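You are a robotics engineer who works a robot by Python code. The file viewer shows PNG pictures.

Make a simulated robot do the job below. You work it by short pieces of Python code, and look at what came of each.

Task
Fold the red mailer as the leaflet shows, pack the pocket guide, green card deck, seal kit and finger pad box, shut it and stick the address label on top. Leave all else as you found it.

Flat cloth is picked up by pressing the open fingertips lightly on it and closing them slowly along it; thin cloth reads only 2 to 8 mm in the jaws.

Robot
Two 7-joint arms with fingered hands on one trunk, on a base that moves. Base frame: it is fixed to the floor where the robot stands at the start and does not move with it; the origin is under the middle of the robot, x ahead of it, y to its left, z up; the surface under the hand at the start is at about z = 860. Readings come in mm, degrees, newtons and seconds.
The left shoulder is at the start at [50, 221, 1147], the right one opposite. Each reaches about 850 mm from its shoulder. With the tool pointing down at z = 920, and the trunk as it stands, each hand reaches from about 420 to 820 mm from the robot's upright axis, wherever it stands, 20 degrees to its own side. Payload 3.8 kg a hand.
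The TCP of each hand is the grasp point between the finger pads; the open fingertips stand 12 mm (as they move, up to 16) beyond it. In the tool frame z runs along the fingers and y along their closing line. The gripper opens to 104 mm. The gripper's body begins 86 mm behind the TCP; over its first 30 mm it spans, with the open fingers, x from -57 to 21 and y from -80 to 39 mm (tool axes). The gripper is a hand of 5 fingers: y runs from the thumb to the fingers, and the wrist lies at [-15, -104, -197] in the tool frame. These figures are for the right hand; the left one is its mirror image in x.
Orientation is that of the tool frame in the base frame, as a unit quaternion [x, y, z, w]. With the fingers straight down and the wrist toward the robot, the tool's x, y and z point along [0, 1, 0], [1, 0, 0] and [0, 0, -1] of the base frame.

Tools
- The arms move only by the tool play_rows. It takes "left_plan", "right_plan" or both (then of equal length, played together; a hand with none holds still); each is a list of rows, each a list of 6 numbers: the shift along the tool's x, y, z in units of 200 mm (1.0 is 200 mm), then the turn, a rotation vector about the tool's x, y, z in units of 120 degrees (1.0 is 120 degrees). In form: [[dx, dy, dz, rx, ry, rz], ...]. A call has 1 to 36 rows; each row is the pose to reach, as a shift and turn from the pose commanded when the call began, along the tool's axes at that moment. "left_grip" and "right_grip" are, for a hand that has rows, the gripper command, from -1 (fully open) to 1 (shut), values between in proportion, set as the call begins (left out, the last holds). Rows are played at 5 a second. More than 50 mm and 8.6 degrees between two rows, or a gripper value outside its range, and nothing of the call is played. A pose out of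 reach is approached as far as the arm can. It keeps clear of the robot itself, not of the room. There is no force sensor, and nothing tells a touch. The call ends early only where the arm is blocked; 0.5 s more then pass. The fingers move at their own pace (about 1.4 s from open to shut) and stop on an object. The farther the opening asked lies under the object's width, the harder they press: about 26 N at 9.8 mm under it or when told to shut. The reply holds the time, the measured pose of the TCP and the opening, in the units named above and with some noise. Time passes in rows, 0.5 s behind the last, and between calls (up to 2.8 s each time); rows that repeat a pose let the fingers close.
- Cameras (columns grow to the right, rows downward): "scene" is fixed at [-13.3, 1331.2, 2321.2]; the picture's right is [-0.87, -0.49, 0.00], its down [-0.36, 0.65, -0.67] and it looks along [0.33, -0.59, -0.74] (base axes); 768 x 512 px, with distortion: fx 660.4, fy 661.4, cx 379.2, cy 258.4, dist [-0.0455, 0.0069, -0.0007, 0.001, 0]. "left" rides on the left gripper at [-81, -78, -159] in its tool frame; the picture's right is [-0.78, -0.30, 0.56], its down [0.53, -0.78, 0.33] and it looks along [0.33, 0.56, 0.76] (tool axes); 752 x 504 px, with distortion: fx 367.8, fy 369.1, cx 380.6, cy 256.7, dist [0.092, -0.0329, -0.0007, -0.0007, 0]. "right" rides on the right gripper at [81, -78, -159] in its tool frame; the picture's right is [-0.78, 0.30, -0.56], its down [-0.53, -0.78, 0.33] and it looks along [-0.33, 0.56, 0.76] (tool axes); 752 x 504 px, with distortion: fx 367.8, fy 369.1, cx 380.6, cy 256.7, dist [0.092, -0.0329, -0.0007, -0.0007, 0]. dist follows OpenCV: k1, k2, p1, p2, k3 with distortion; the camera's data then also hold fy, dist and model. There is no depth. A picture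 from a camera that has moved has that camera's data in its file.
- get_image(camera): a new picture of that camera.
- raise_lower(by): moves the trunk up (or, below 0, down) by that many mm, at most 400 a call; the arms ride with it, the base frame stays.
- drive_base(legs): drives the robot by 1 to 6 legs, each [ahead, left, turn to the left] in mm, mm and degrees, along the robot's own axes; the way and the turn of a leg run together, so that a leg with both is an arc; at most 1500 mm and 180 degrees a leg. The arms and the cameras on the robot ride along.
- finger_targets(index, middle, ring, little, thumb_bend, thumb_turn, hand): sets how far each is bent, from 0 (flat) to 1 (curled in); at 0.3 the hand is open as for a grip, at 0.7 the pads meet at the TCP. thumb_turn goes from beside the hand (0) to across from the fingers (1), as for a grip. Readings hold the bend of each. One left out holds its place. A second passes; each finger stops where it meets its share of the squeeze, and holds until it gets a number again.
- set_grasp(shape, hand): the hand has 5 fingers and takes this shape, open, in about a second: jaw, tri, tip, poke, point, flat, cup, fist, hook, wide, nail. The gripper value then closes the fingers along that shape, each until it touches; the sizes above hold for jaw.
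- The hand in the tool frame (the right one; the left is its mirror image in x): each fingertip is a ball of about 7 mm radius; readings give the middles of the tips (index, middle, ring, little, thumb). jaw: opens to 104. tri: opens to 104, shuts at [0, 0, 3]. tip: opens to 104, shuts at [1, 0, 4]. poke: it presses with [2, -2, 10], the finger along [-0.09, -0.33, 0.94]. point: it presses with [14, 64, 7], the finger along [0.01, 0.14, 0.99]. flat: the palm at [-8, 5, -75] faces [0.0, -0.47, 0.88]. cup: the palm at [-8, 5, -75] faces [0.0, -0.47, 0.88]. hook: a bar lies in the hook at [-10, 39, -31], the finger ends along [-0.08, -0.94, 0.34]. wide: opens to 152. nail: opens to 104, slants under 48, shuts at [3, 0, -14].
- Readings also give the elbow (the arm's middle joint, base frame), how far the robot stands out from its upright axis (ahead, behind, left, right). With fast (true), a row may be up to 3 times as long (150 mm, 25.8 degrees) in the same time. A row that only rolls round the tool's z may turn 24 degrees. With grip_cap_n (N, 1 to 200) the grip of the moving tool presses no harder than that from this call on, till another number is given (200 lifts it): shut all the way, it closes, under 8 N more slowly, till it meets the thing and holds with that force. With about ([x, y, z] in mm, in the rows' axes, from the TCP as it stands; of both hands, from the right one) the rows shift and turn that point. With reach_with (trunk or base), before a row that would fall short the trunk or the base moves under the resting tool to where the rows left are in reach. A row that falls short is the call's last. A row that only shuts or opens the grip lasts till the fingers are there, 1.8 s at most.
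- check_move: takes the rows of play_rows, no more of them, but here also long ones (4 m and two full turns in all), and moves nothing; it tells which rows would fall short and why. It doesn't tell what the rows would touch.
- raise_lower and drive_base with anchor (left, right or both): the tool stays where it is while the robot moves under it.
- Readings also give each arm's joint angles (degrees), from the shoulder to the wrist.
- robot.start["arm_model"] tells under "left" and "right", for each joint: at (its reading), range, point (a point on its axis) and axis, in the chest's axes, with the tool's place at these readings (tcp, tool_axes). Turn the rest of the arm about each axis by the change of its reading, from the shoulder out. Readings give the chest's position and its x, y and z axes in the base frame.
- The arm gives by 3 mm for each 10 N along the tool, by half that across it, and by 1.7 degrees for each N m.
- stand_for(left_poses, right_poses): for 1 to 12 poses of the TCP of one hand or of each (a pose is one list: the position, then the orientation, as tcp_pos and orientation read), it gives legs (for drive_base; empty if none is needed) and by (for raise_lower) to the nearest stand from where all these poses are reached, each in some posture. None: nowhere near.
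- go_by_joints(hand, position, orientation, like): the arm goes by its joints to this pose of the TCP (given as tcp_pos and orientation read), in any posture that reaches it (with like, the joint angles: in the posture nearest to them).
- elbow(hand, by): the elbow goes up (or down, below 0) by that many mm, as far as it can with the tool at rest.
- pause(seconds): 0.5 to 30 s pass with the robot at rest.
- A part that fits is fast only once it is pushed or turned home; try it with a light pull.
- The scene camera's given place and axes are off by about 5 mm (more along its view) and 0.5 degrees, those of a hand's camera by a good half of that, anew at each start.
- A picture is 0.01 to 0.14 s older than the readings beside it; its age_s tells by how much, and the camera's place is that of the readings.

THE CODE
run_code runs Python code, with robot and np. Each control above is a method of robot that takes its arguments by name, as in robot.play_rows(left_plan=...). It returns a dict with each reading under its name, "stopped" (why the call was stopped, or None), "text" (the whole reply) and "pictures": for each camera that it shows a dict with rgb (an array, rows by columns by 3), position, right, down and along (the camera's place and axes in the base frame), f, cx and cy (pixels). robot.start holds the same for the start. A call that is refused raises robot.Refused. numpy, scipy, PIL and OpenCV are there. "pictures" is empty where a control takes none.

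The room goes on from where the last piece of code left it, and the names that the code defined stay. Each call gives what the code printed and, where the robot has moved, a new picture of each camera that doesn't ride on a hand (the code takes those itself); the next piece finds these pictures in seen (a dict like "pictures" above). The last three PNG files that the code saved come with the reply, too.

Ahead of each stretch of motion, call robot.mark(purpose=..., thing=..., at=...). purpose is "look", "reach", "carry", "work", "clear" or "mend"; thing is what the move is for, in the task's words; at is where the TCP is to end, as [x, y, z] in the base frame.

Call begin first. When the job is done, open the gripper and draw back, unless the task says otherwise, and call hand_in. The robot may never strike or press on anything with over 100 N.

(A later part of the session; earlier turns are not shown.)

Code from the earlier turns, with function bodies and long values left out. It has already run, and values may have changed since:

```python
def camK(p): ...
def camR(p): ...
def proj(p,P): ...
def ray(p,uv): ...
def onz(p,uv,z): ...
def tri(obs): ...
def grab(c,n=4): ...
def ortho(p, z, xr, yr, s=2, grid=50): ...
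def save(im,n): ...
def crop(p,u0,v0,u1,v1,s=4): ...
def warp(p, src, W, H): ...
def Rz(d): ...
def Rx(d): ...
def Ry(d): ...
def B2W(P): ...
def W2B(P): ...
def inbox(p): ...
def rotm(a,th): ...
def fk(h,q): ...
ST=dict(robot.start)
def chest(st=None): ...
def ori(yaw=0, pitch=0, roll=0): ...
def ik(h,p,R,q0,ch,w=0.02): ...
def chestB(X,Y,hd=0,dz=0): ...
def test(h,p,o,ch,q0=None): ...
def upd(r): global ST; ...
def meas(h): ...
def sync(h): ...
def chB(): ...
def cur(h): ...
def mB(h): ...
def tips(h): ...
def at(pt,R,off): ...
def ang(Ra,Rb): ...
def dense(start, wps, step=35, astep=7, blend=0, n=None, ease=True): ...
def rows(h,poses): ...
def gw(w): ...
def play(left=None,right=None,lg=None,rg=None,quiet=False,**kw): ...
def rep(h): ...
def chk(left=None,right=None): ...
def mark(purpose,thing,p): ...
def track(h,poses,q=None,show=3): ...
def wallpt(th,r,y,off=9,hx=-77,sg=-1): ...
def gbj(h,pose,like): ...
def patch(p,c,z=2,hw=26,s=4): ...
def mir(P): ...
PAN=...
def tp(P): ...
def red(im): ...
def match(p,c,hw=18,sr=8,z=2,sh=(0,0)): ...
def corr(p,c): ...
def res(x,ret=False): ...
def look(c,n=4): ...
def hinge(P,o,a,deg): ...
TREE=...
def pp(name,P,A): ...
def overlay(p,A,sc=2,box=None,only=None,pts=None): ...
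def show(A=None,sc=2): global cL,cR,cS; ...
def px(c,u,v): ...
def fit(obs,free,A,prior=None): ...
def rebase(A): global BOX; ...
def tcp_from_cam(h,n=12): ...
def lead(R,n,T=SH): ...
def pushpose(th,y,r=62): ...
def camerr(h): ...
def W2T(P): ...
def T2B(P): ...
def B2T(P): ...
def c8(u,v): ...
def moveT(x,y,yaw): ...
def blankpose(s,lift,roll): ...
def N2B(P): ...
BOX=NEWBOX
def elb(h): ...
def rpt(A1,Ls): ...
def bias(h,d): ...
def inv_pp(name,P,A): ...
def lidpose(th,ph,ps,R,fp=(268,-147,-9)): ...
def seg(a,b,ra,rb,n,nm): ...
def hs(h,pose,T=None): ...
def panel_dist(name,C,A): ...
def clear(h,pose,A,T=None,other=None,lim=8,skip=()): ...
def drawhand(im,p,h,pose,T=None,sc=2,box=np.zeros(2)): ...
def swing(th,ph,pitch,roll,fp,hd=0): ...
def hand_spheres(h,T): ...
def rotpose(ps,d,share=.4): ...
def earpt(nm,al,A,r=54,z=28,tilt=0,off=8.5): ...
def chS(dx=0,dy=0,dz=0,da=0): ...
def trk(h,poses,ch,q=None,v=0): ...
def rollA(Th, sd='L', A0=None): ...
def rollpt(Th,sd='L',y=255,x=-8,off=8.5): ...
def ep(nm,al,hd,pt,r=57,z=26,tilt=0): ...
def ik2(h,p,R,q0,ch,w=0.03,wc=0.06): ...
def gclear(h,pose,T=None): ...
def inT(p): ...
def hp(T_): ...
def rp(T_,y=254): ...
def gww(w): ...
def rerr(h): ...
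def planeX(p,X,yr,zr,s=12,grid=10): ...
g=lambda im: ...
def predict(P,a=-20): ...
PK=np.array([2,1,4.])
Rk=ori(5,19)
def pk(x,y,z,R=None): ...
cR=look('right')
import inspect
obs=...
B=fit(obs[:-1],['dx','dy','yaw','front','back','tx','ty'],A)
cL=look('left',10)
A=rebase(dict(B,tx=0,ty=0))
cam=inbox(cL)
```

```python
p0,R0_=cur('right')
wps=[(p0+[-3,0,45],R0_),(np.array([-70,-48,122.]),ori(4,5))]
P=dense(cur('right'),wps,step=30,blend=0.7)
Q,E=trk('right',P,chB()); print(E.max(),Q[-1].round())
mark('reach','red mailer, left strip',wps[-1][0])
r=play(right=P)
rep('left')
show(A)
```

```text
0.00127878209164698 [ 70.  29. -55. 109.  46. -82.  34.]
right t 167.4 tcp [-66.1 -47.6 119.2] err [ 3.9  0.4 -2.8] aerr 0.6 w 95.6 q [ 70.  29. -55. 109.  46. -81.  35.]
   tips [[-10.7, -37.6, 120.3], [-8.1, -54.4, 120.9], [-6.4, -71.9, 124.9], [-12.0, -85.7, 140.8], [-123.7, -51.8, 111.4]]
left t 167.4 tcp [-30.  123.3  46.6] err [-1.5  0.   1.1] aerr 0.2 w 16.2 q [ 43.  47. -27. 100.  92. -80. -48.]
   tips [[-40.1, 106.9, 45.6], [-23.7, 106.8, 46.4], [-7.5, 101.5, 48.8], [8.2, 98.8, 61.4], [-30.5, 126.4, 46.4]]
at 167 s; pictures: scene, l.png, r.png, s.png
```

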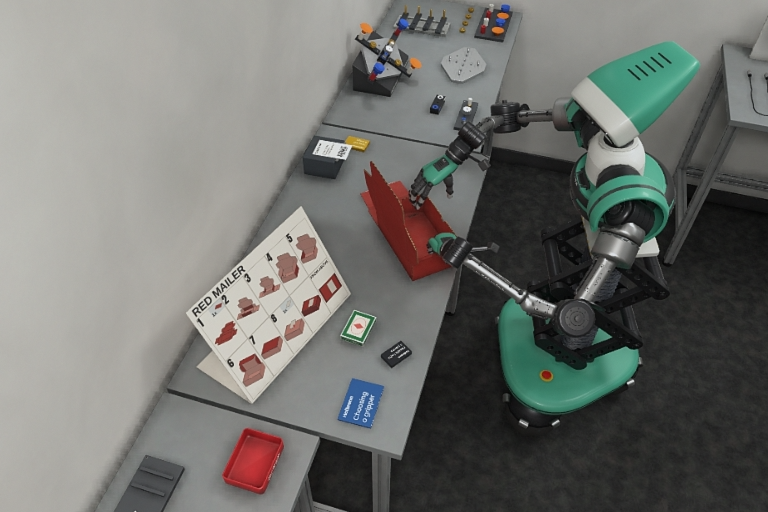

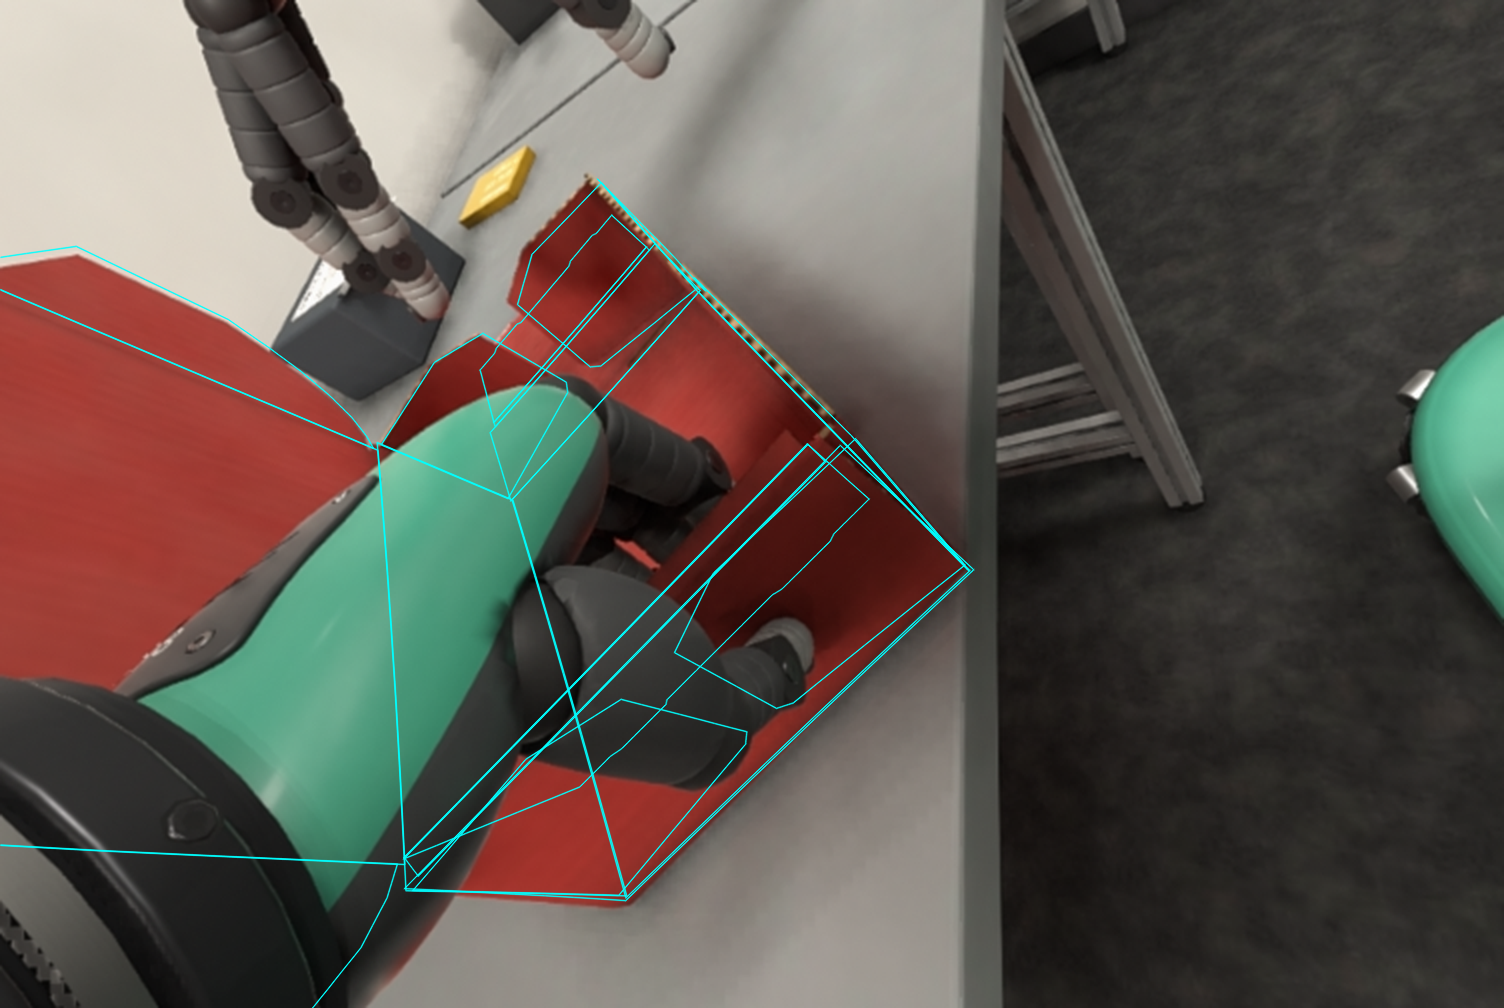

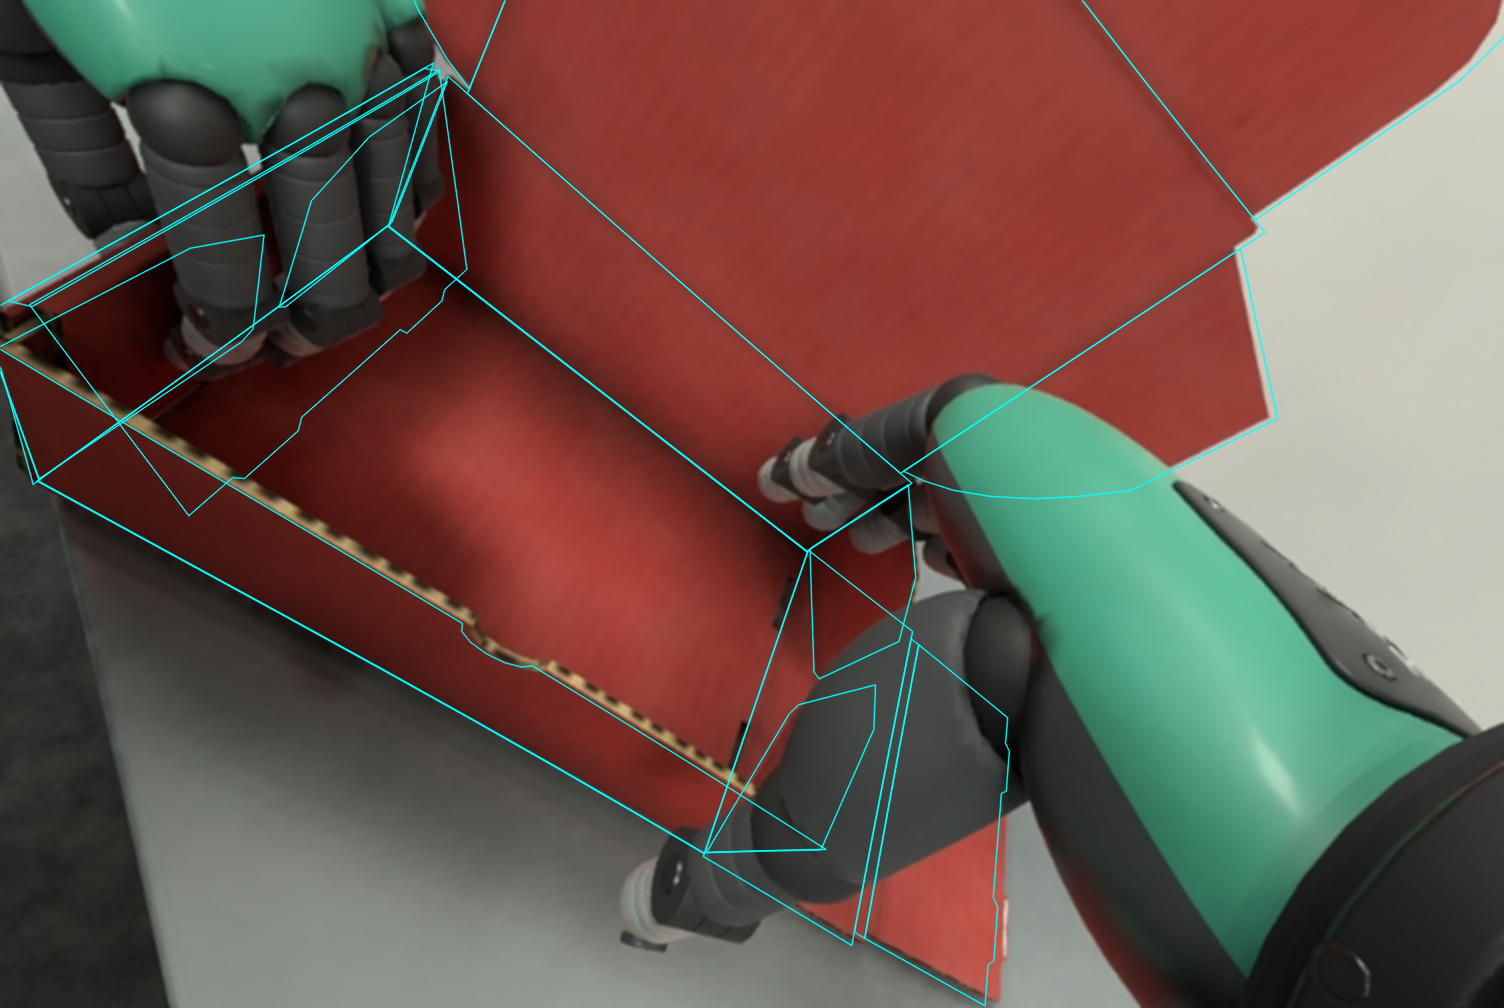

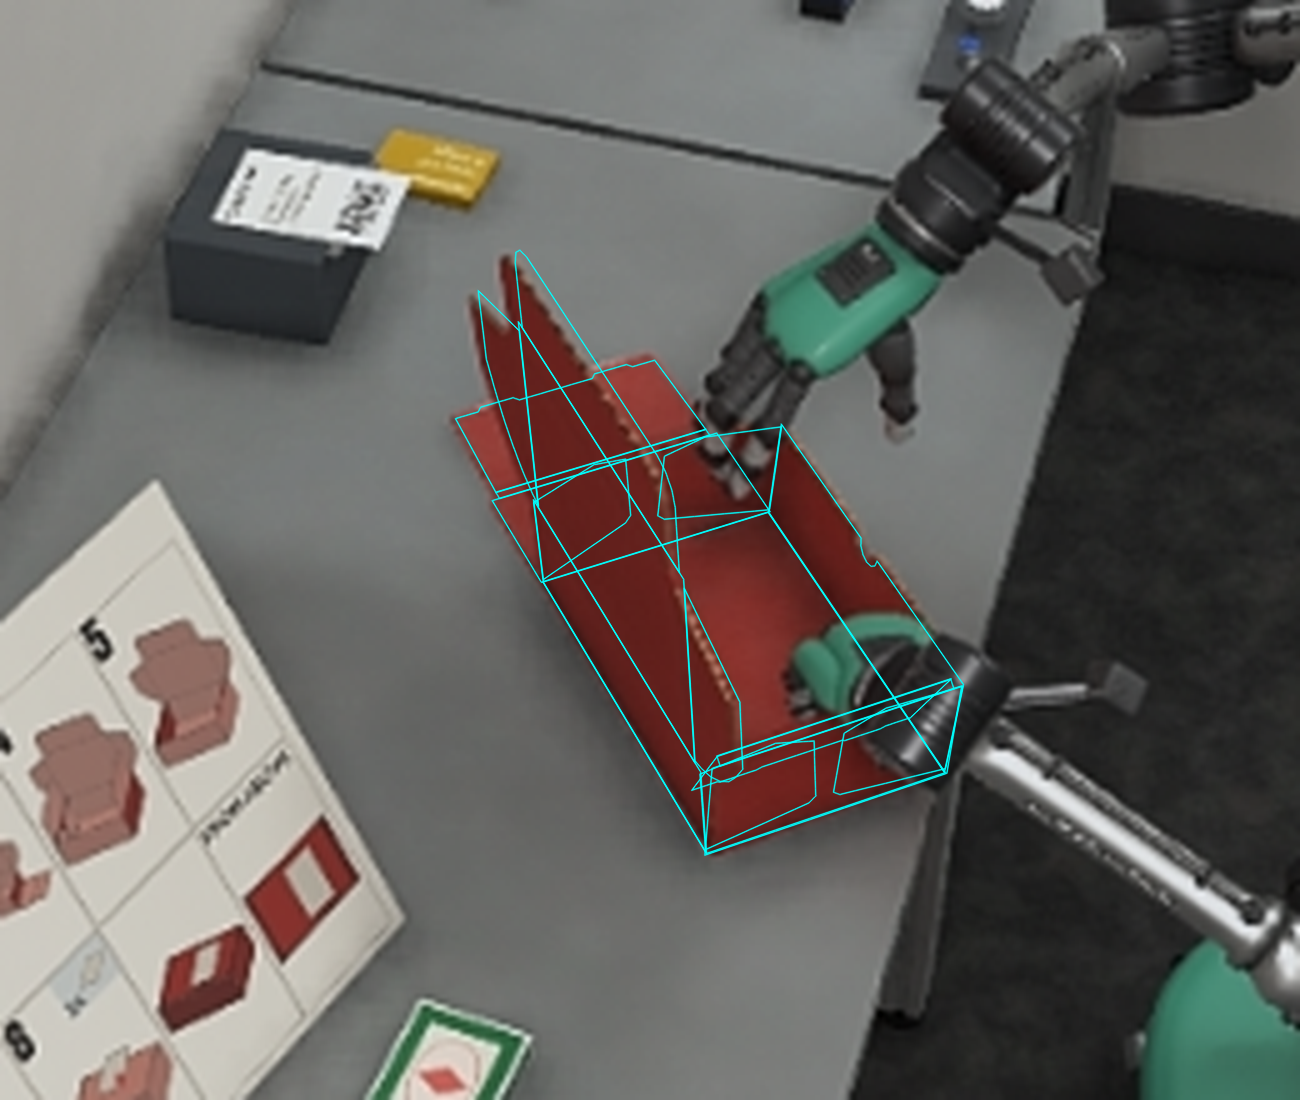

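```python
cR=look('right',12)
g2=lambda im:(255*np.clip(im/160.,0,1)**.55).astype(np.uint8)
save(g2(crop(cR,0,120,160,250,8)),'c')
o=ortho(inbox(cR),1,(-80,80),(80,135),8,10); save(g2(o),'d')
print(inbox(cR)['position'])
```

```text
[-161.91   26.49  267.72]
at 167 s; pictures: c.png, d.png
```

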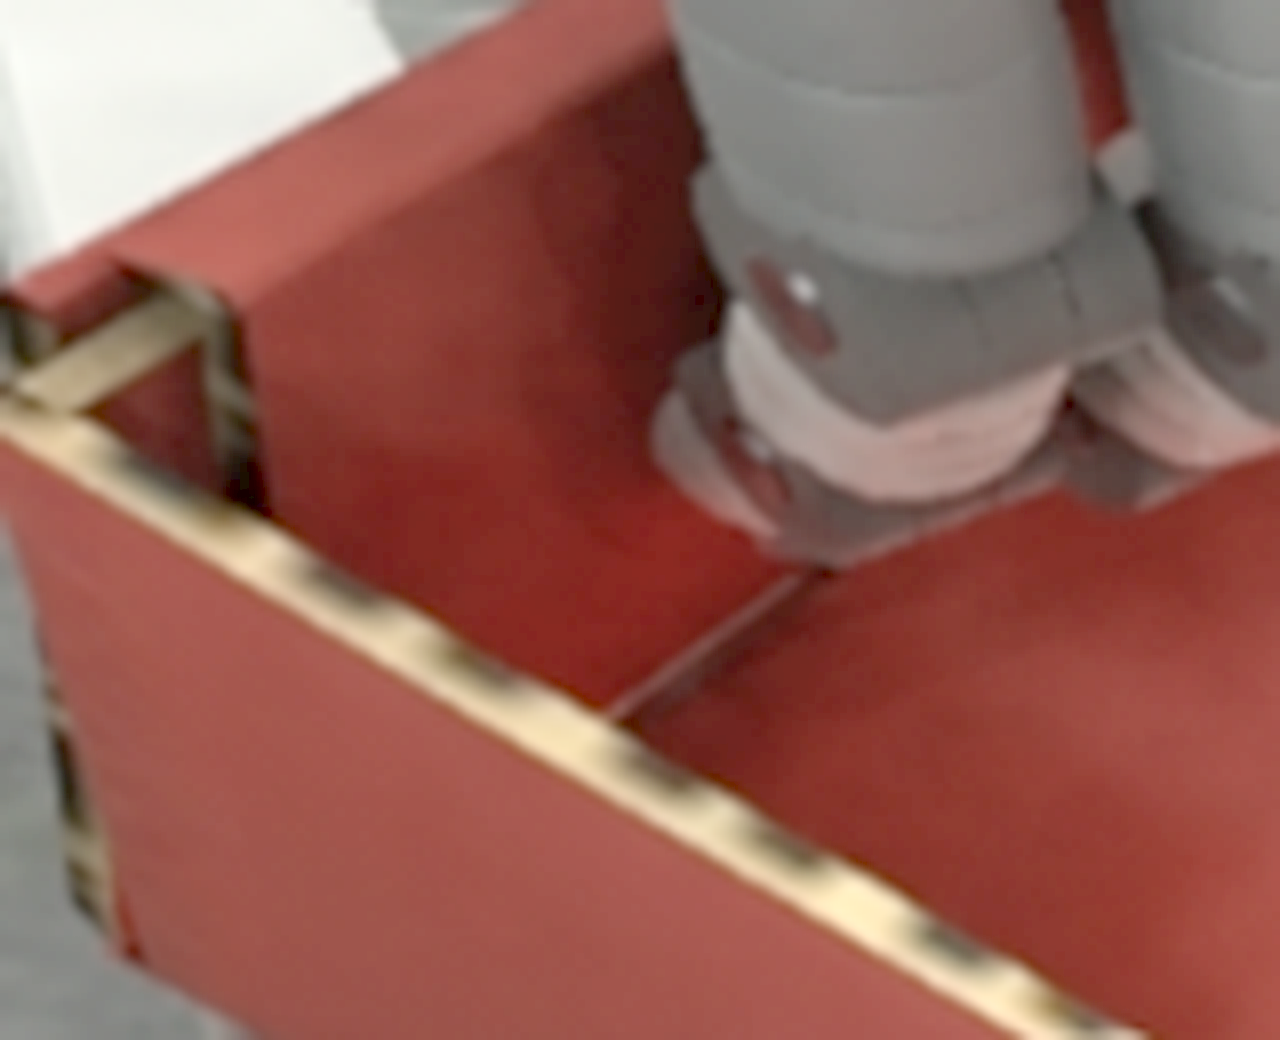

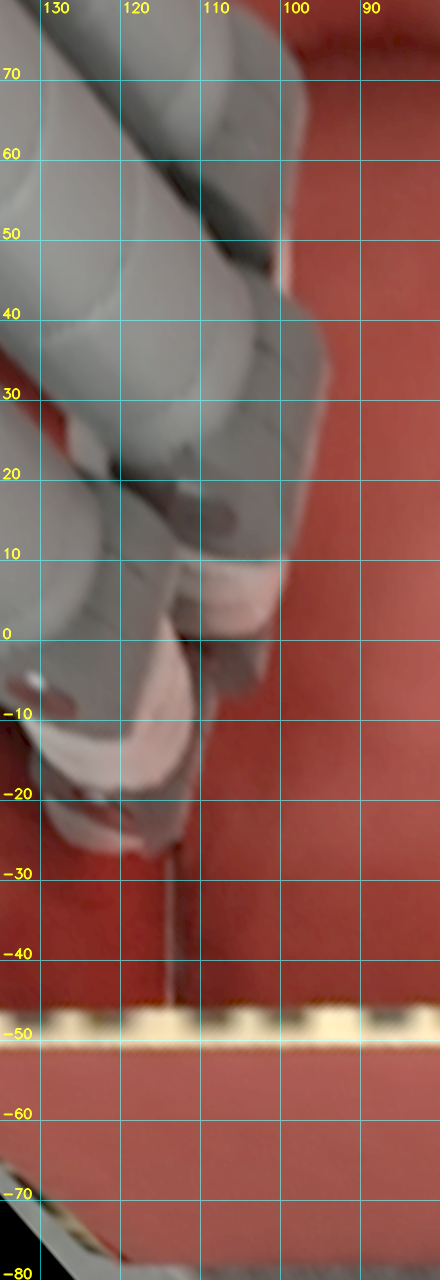

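```python
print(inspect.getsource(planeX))
o=planeX(inbox(cR),-73.5,(100,130),(55,90),24); save(g2(o),'c')
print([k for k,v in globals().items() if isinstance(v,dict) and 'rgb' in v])
save(g2(crop(cR,470,430,530,504,10)),'d')
```

```text
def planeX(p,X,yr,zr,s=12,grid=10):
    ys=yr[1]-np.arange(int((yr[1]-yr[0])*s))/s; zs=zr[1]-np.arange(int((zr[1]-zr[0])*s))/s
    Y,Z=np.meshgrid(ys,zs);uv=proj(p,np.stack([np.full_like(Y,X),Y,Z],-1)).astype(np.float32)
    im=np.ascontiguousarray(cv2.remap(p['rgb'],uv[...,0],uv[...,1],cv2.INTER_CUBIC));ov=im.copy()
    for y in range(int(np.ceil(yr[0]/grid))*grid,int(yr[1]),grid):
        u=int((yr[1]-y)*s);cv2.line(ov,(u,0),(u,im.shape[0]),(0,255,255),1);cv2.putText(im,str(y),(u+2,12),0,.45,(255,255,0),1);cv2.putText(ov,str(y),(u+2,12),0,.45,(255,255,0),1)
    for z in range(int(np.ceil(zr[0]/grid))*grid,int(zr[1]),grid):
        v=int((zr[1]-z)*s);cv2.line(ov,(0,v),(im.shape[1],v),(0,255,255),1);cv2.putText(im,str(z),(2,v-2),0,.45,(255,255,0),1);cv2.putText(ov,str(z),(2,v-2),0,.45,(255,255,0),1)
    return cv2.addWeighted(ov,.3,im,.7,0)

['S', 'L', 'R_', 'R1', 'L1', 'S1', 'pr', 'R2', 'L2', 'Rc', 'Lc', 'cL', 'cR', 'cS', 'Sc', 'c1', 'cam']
at 167 s; pictures: c.png, d.png
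```

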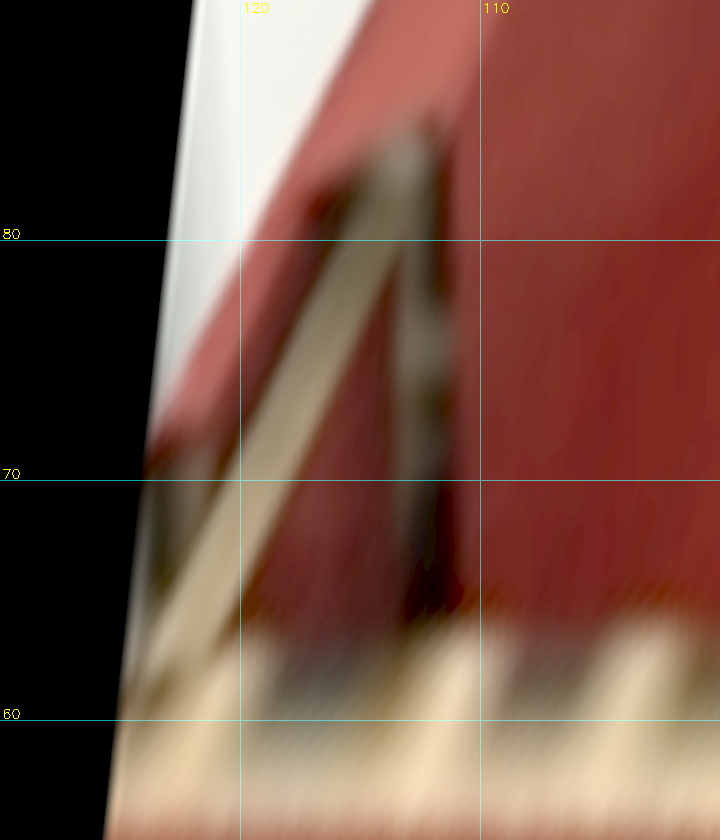

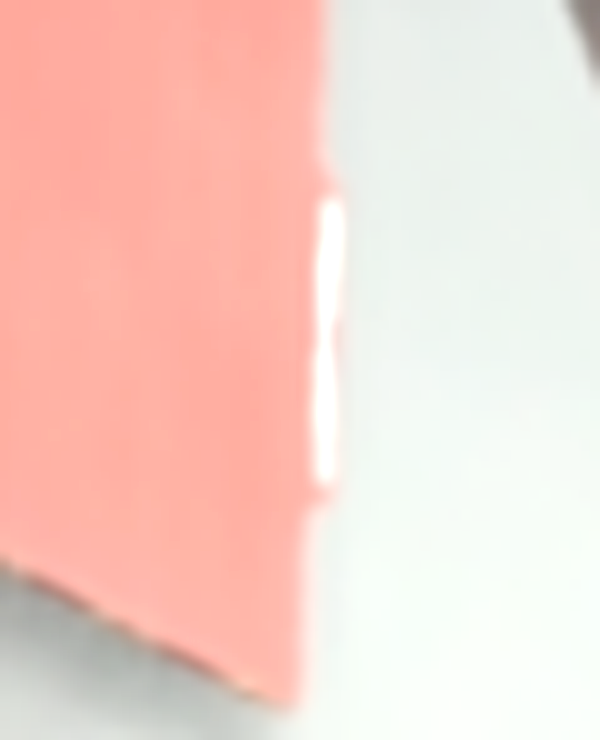

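```python
cL=look('left',10)
save(g(crop(cL,370,190,440,250,14)),'c'); save(g2(crop(cR,0,135,70,195,14)),'d')
print(PK, Rk)
```

```text
[2. 1. 4.] [[-0.09  0.94  0.32]
 [ 1.    0.08  0.03]
 [ 0.    0.33 -0.95]]
at 167 s; pictures: c.png, d.png
```

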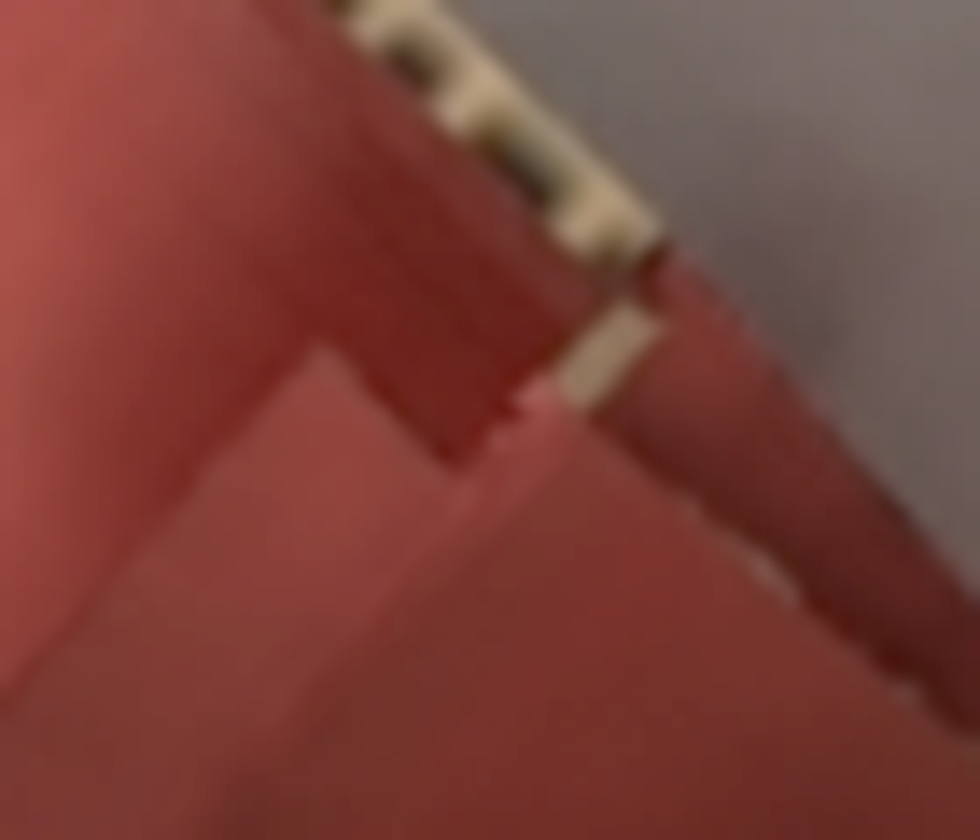

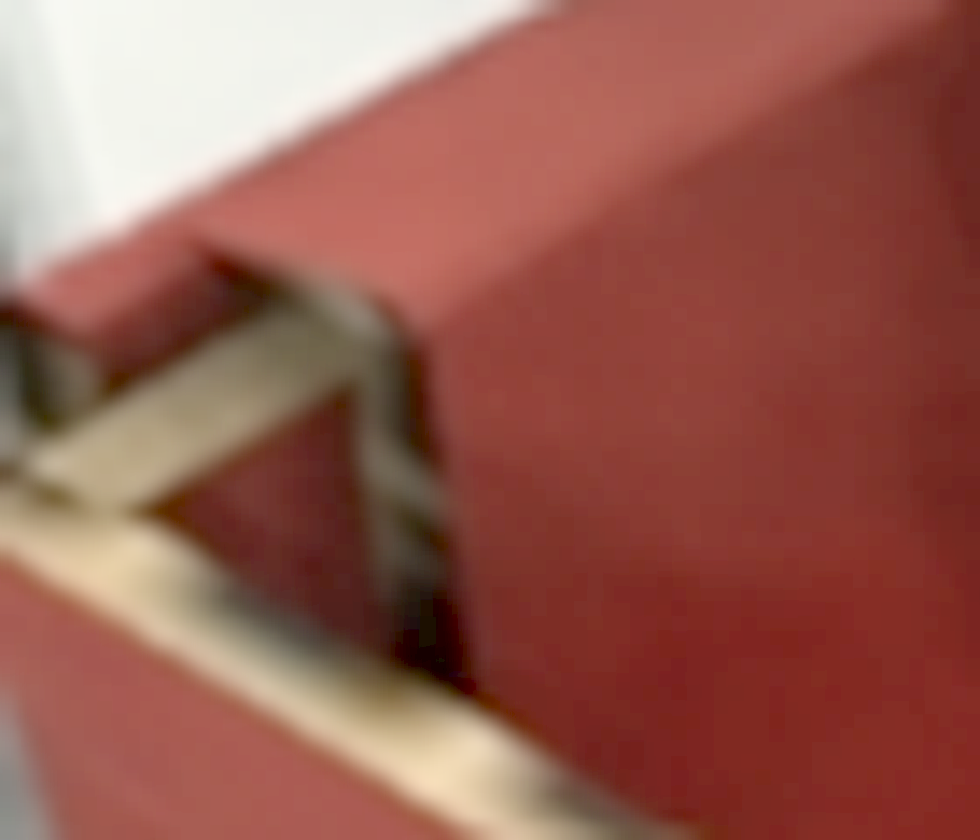

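```python
l_,r_=inbox(cL),inbox(cR)
f1=lambda u,v:np.array([370+u/14-.5,190+v/14-.5]); f2=lambda u,v:np.array([u/14-.5,135+v/14-.5])
for nm,a,b in [('inner top',(322,340),(415,312)),('outer notch',(458,470),(195,238)),('outer wall top outer',(590,420),(12,300)),('outer wall top inner',(540,380),(85,340)),('ear top end',(650,315),(30,470)),('front top',(665,235),(-20,545))]:
    X,e=tri([(l_,f1(*a)),(r_,f2(*b))]);print(nm,X.round(1),np.round(e,1))
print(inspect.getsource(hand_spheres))
TP=[[2,1,4],[-11,-5,-55],[-25,-5,-55],[-38,0,-60],[0,-40,-40]]
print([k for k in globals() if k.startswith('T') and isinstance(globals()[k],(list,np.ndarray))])
```

```text
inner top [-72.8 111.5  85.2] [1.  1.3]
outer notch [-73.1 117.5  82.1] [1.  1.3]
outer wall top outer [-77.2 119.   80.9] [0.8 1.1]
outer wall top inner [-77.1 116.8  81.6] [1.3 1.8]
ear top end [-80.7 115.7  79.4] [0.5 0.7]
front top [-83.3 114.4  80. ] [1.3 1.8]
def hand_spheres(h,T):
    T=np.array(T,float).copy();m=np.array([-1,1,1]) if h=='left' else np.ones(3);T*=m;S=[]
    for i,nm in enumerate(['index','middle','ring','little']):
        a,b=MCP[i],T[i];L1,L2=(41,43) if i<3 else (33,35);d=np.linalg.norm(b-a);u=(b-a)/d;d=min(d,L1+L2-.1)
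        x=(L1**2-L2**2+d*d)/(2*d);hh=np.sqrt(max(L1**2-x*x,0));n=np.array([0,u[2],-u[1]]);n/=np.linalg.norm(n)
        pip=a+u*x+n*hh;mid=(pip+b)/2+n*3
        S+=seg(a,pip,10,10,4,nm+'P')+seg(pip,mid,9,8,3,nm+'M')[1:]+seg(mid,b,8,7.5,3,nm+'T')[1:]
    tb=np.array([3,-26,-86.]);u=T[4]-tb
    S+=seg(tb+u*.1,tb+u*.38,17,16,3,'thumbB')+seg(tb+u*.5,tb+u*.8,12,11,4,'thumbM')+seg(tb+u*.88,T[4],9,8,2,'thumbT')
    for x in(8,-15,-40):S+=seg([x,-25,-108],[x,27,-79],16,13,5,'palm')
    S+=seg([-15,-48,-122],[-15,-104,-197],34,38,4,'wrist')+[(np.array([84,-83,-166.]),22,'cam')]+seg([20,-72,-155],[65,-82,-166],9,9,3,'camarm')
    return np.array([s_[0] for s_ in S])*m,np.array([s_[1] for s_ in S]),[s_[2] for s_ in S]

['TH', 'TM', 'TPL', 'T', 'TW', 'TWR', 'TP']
at 167 s; pictures: none, as the robot has not moved
```

```python
mark('reach','red mailer, left strip',[-62,113,95])
r=upd(robot.set_grasp(shape='poke',hand='right')); print(ST['right_fingertips'],ST['left_grip_width'])
TPK=np.array(ST['right_fingertips'])
A.update(stripL=63,innerL=117,sideL=91)
oth=hs('left',mB('left'))
for yaw in(-10,0,10,20,30):
  for pit in(25,32,40):
    R=ori(yaw,pit);P=at([-63,113.5,86],R,TPK[0]);q,e=ik('right',P[0],P[1],np.array(ST['right_joint angles']),chB())
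    print(yaw,pit,round(e,1),q.round(),clear('right',P,A,TPK,oth,skip=('stripL','sideL','innerL','earFL')))
```

```text
[[2.7, 1.8, 4.6], [-9.3, -3.5, -41.3], [-25.1, -7.5, -50.0], [-40.0, -9.0, -55.6], [10.3, 0.8, -37.9]] 15.2
-10 25 0.0 [ 64.   8. -75. 113.   0. -90.  68.] {'middleP>>palm': -8}
-10 32 0.0 [ 61.  10. -78. 114.  -9. -88.  70.] {'middleP>>palm': -5}
-10 40 0.0 [ 59.  11. -82. 115. -21. -85.  74.] {'middleP>>palm': 0}
0 25 0.0 [ 61.  13. -72. 115.   5. -80.  59.] {'middleP>>palm': -11}
0 32 0.0 [ 58.  15. -73. 118.  -5. -76.  62.] {'middleP>>palm': -8}
0 40 0.0 [ 54.  17. -76. 119. -18. -71.  66.] {'middleP>>palm': -2}
10 25 0.0 [ 59.  17. -68. 117.  12. -70.  50.] {'middleP>>palm': -15}
10 32 0.0 [ 54.  19. -68. 119.   2. -64.  52.] {'middleP>>palm': -10}
10 40 0.0 [ 48.  21. -68. 120. -10. -57.  55.] {'middleP>>palm': -4}
20 25 0.0 [ 59.  20. -65. 116.  23. -60.  38.] {'middleP>>palm': -17}
20 32 0.0 [ 53.  22. -64. 118.  14. -54.  40.] {'middleP>>palm': -13}
20 40 0.0 [ 45.  23. -62. 119.   4. -45.  41.] {'middleP>>palm': -7}
30 25 0.0 [ 60.  23. -63. 113.  37. -52.  25.] {'middleP>>palm': -18}
30 32 0.0 [ 55.  25. -63. 115.  30. -44.  26.] {'middleP>>palm': -14}
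30 40 0.0 [ 48.  27. -61. 116.  23. -35.  27.] {'middleP>>palm': -9}
at 169 s; pictures: scene
```

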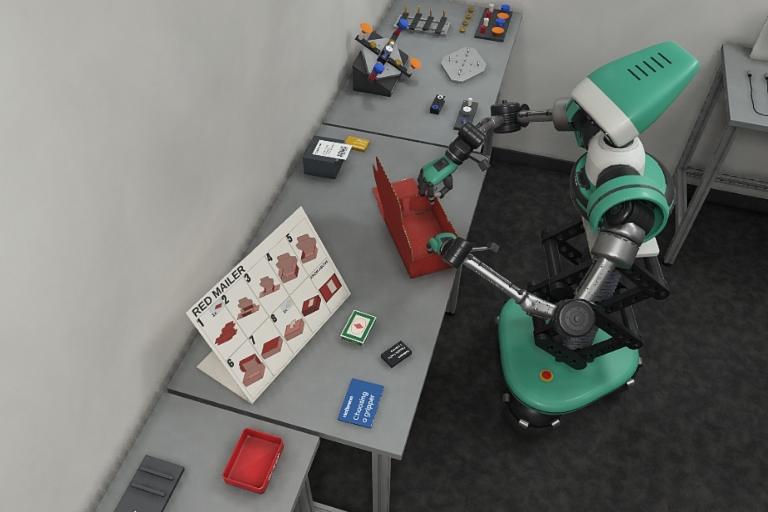

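```python
rep('left');print(ST['left_bend']);show(A)
```

```text
left t 169.0 tcp [-30.  123.3  46.5] err [-1.5  0.   1. ] aerr 0.2 w 15.2 q [ 43.  47. -27. 100.  92. -80. -48.]
   tips [[-41.6, 109.3, 45.7], [-22.3, 107.3, 46.3], [-7.0, 102.7, 47.8], [8.2, 98.8, 61.3], [-29.1, 126.1, 46.8]]
[0.64, 0.66, 0.65, 0.65, 0.75, 1.0]
at 169 s; pictures: l.png, r.png, s.png
```

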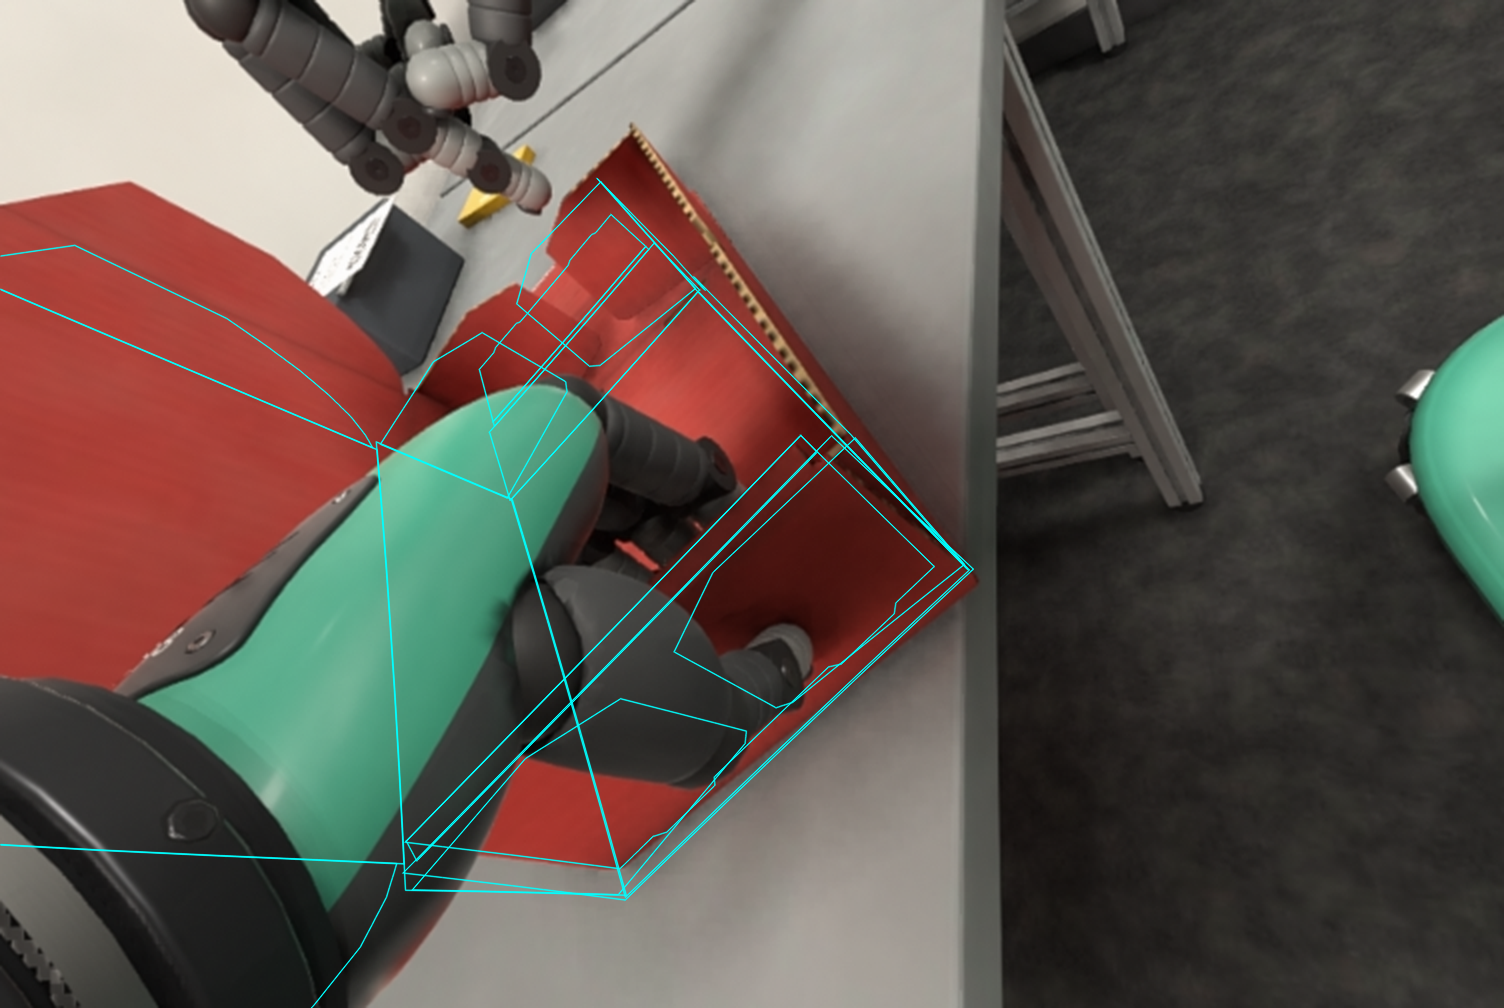

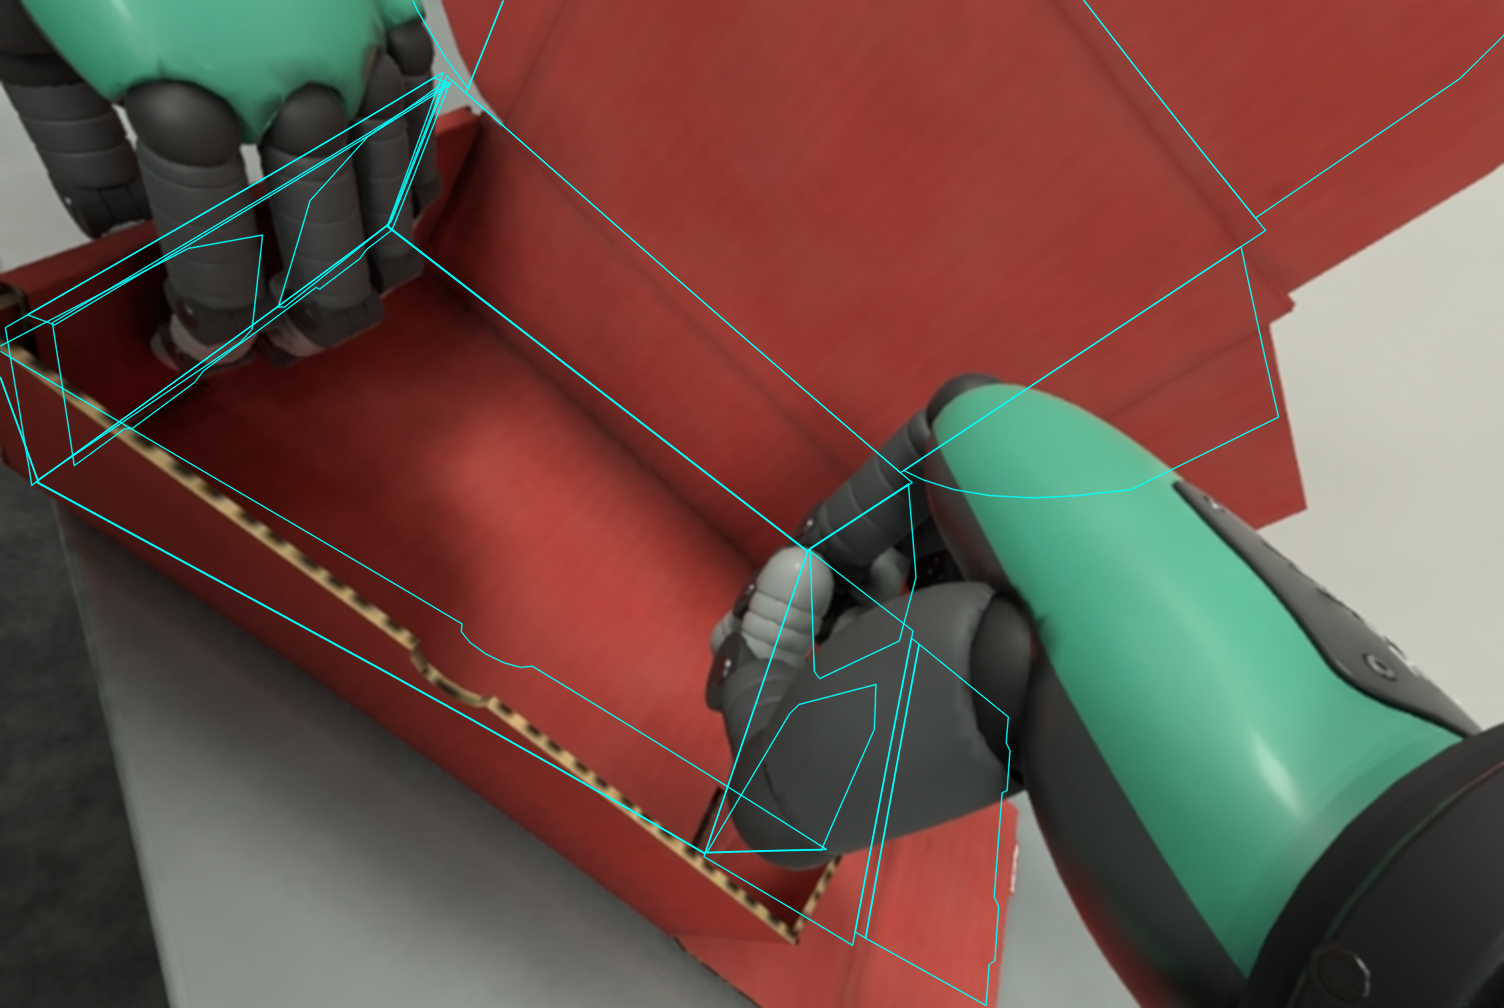

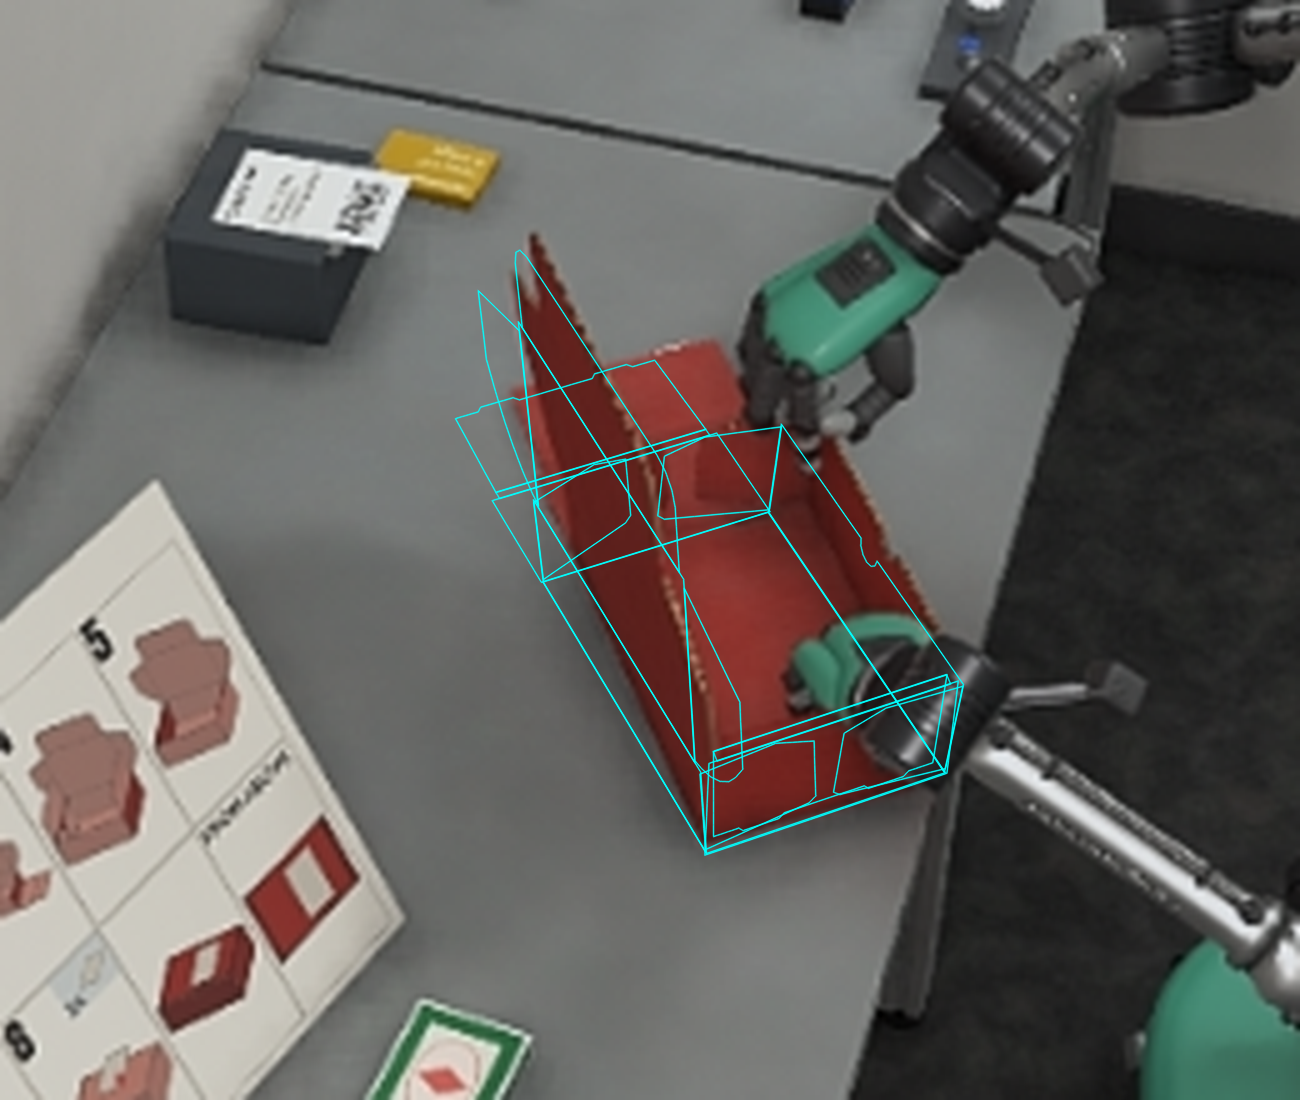

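```python
obs=[('l','sideL',(-78.5,118.5),(980,582)),('l','sideL',(78.5,118.5),(614,874)),('l','front',(-152,-118),(631,125)),('l','back',(151.5,-118),(410,392)),('l','dustR',(218,-176.5),(129,181)),
('r','front',(-152,-118),(798,940)),('r','front',(-152,10.5),(413,640)),('r','front',(-152,-10.5),(492,701)),('r','back',(151.5,118),(480,112)),('r','lid',(303,-110.5),(1295,303)),('r','dustR',(273,-176.5),(1307,508)),('r','base',(-77.5,-118.5),(678,936)),
('s','innerR',(-71,-276.5),(718,340)),('s','innerR',(71,-276.5),(510,390))]
B=fit(obs,['dx','dy','dz','yaw','front','back','tx','ty','sideR'],A)
cR=look('right',12)
save(overlay(cL,B,2),'l');save(overlay(cR,B,2),'r');save(g2(crop(cR,0,110,160,240,8)),'c')
```

```text
{'dx': -12.3, 'dy': -3.9, 'dz': 1.4, 'yaw': -6.7, 'front': 82.9, 'back': 87.6, 'tx': -0.6, 'ty': 2.3, 'sideR': -0.3} res [-3.9 -1.5  2.3 -5.3  0.1 -1.  -0.1 -0.8 70.8 37.4 -0.9 -2.2  0.5  2.  -3.3 -2.2 -0.2  0.3  1.3  0.9  2.9 -2.4 -1.9 -8.1  0.3  0.2  0.6 -0.2]
at 169 s; pictures: l.png, r.png, c.png
```

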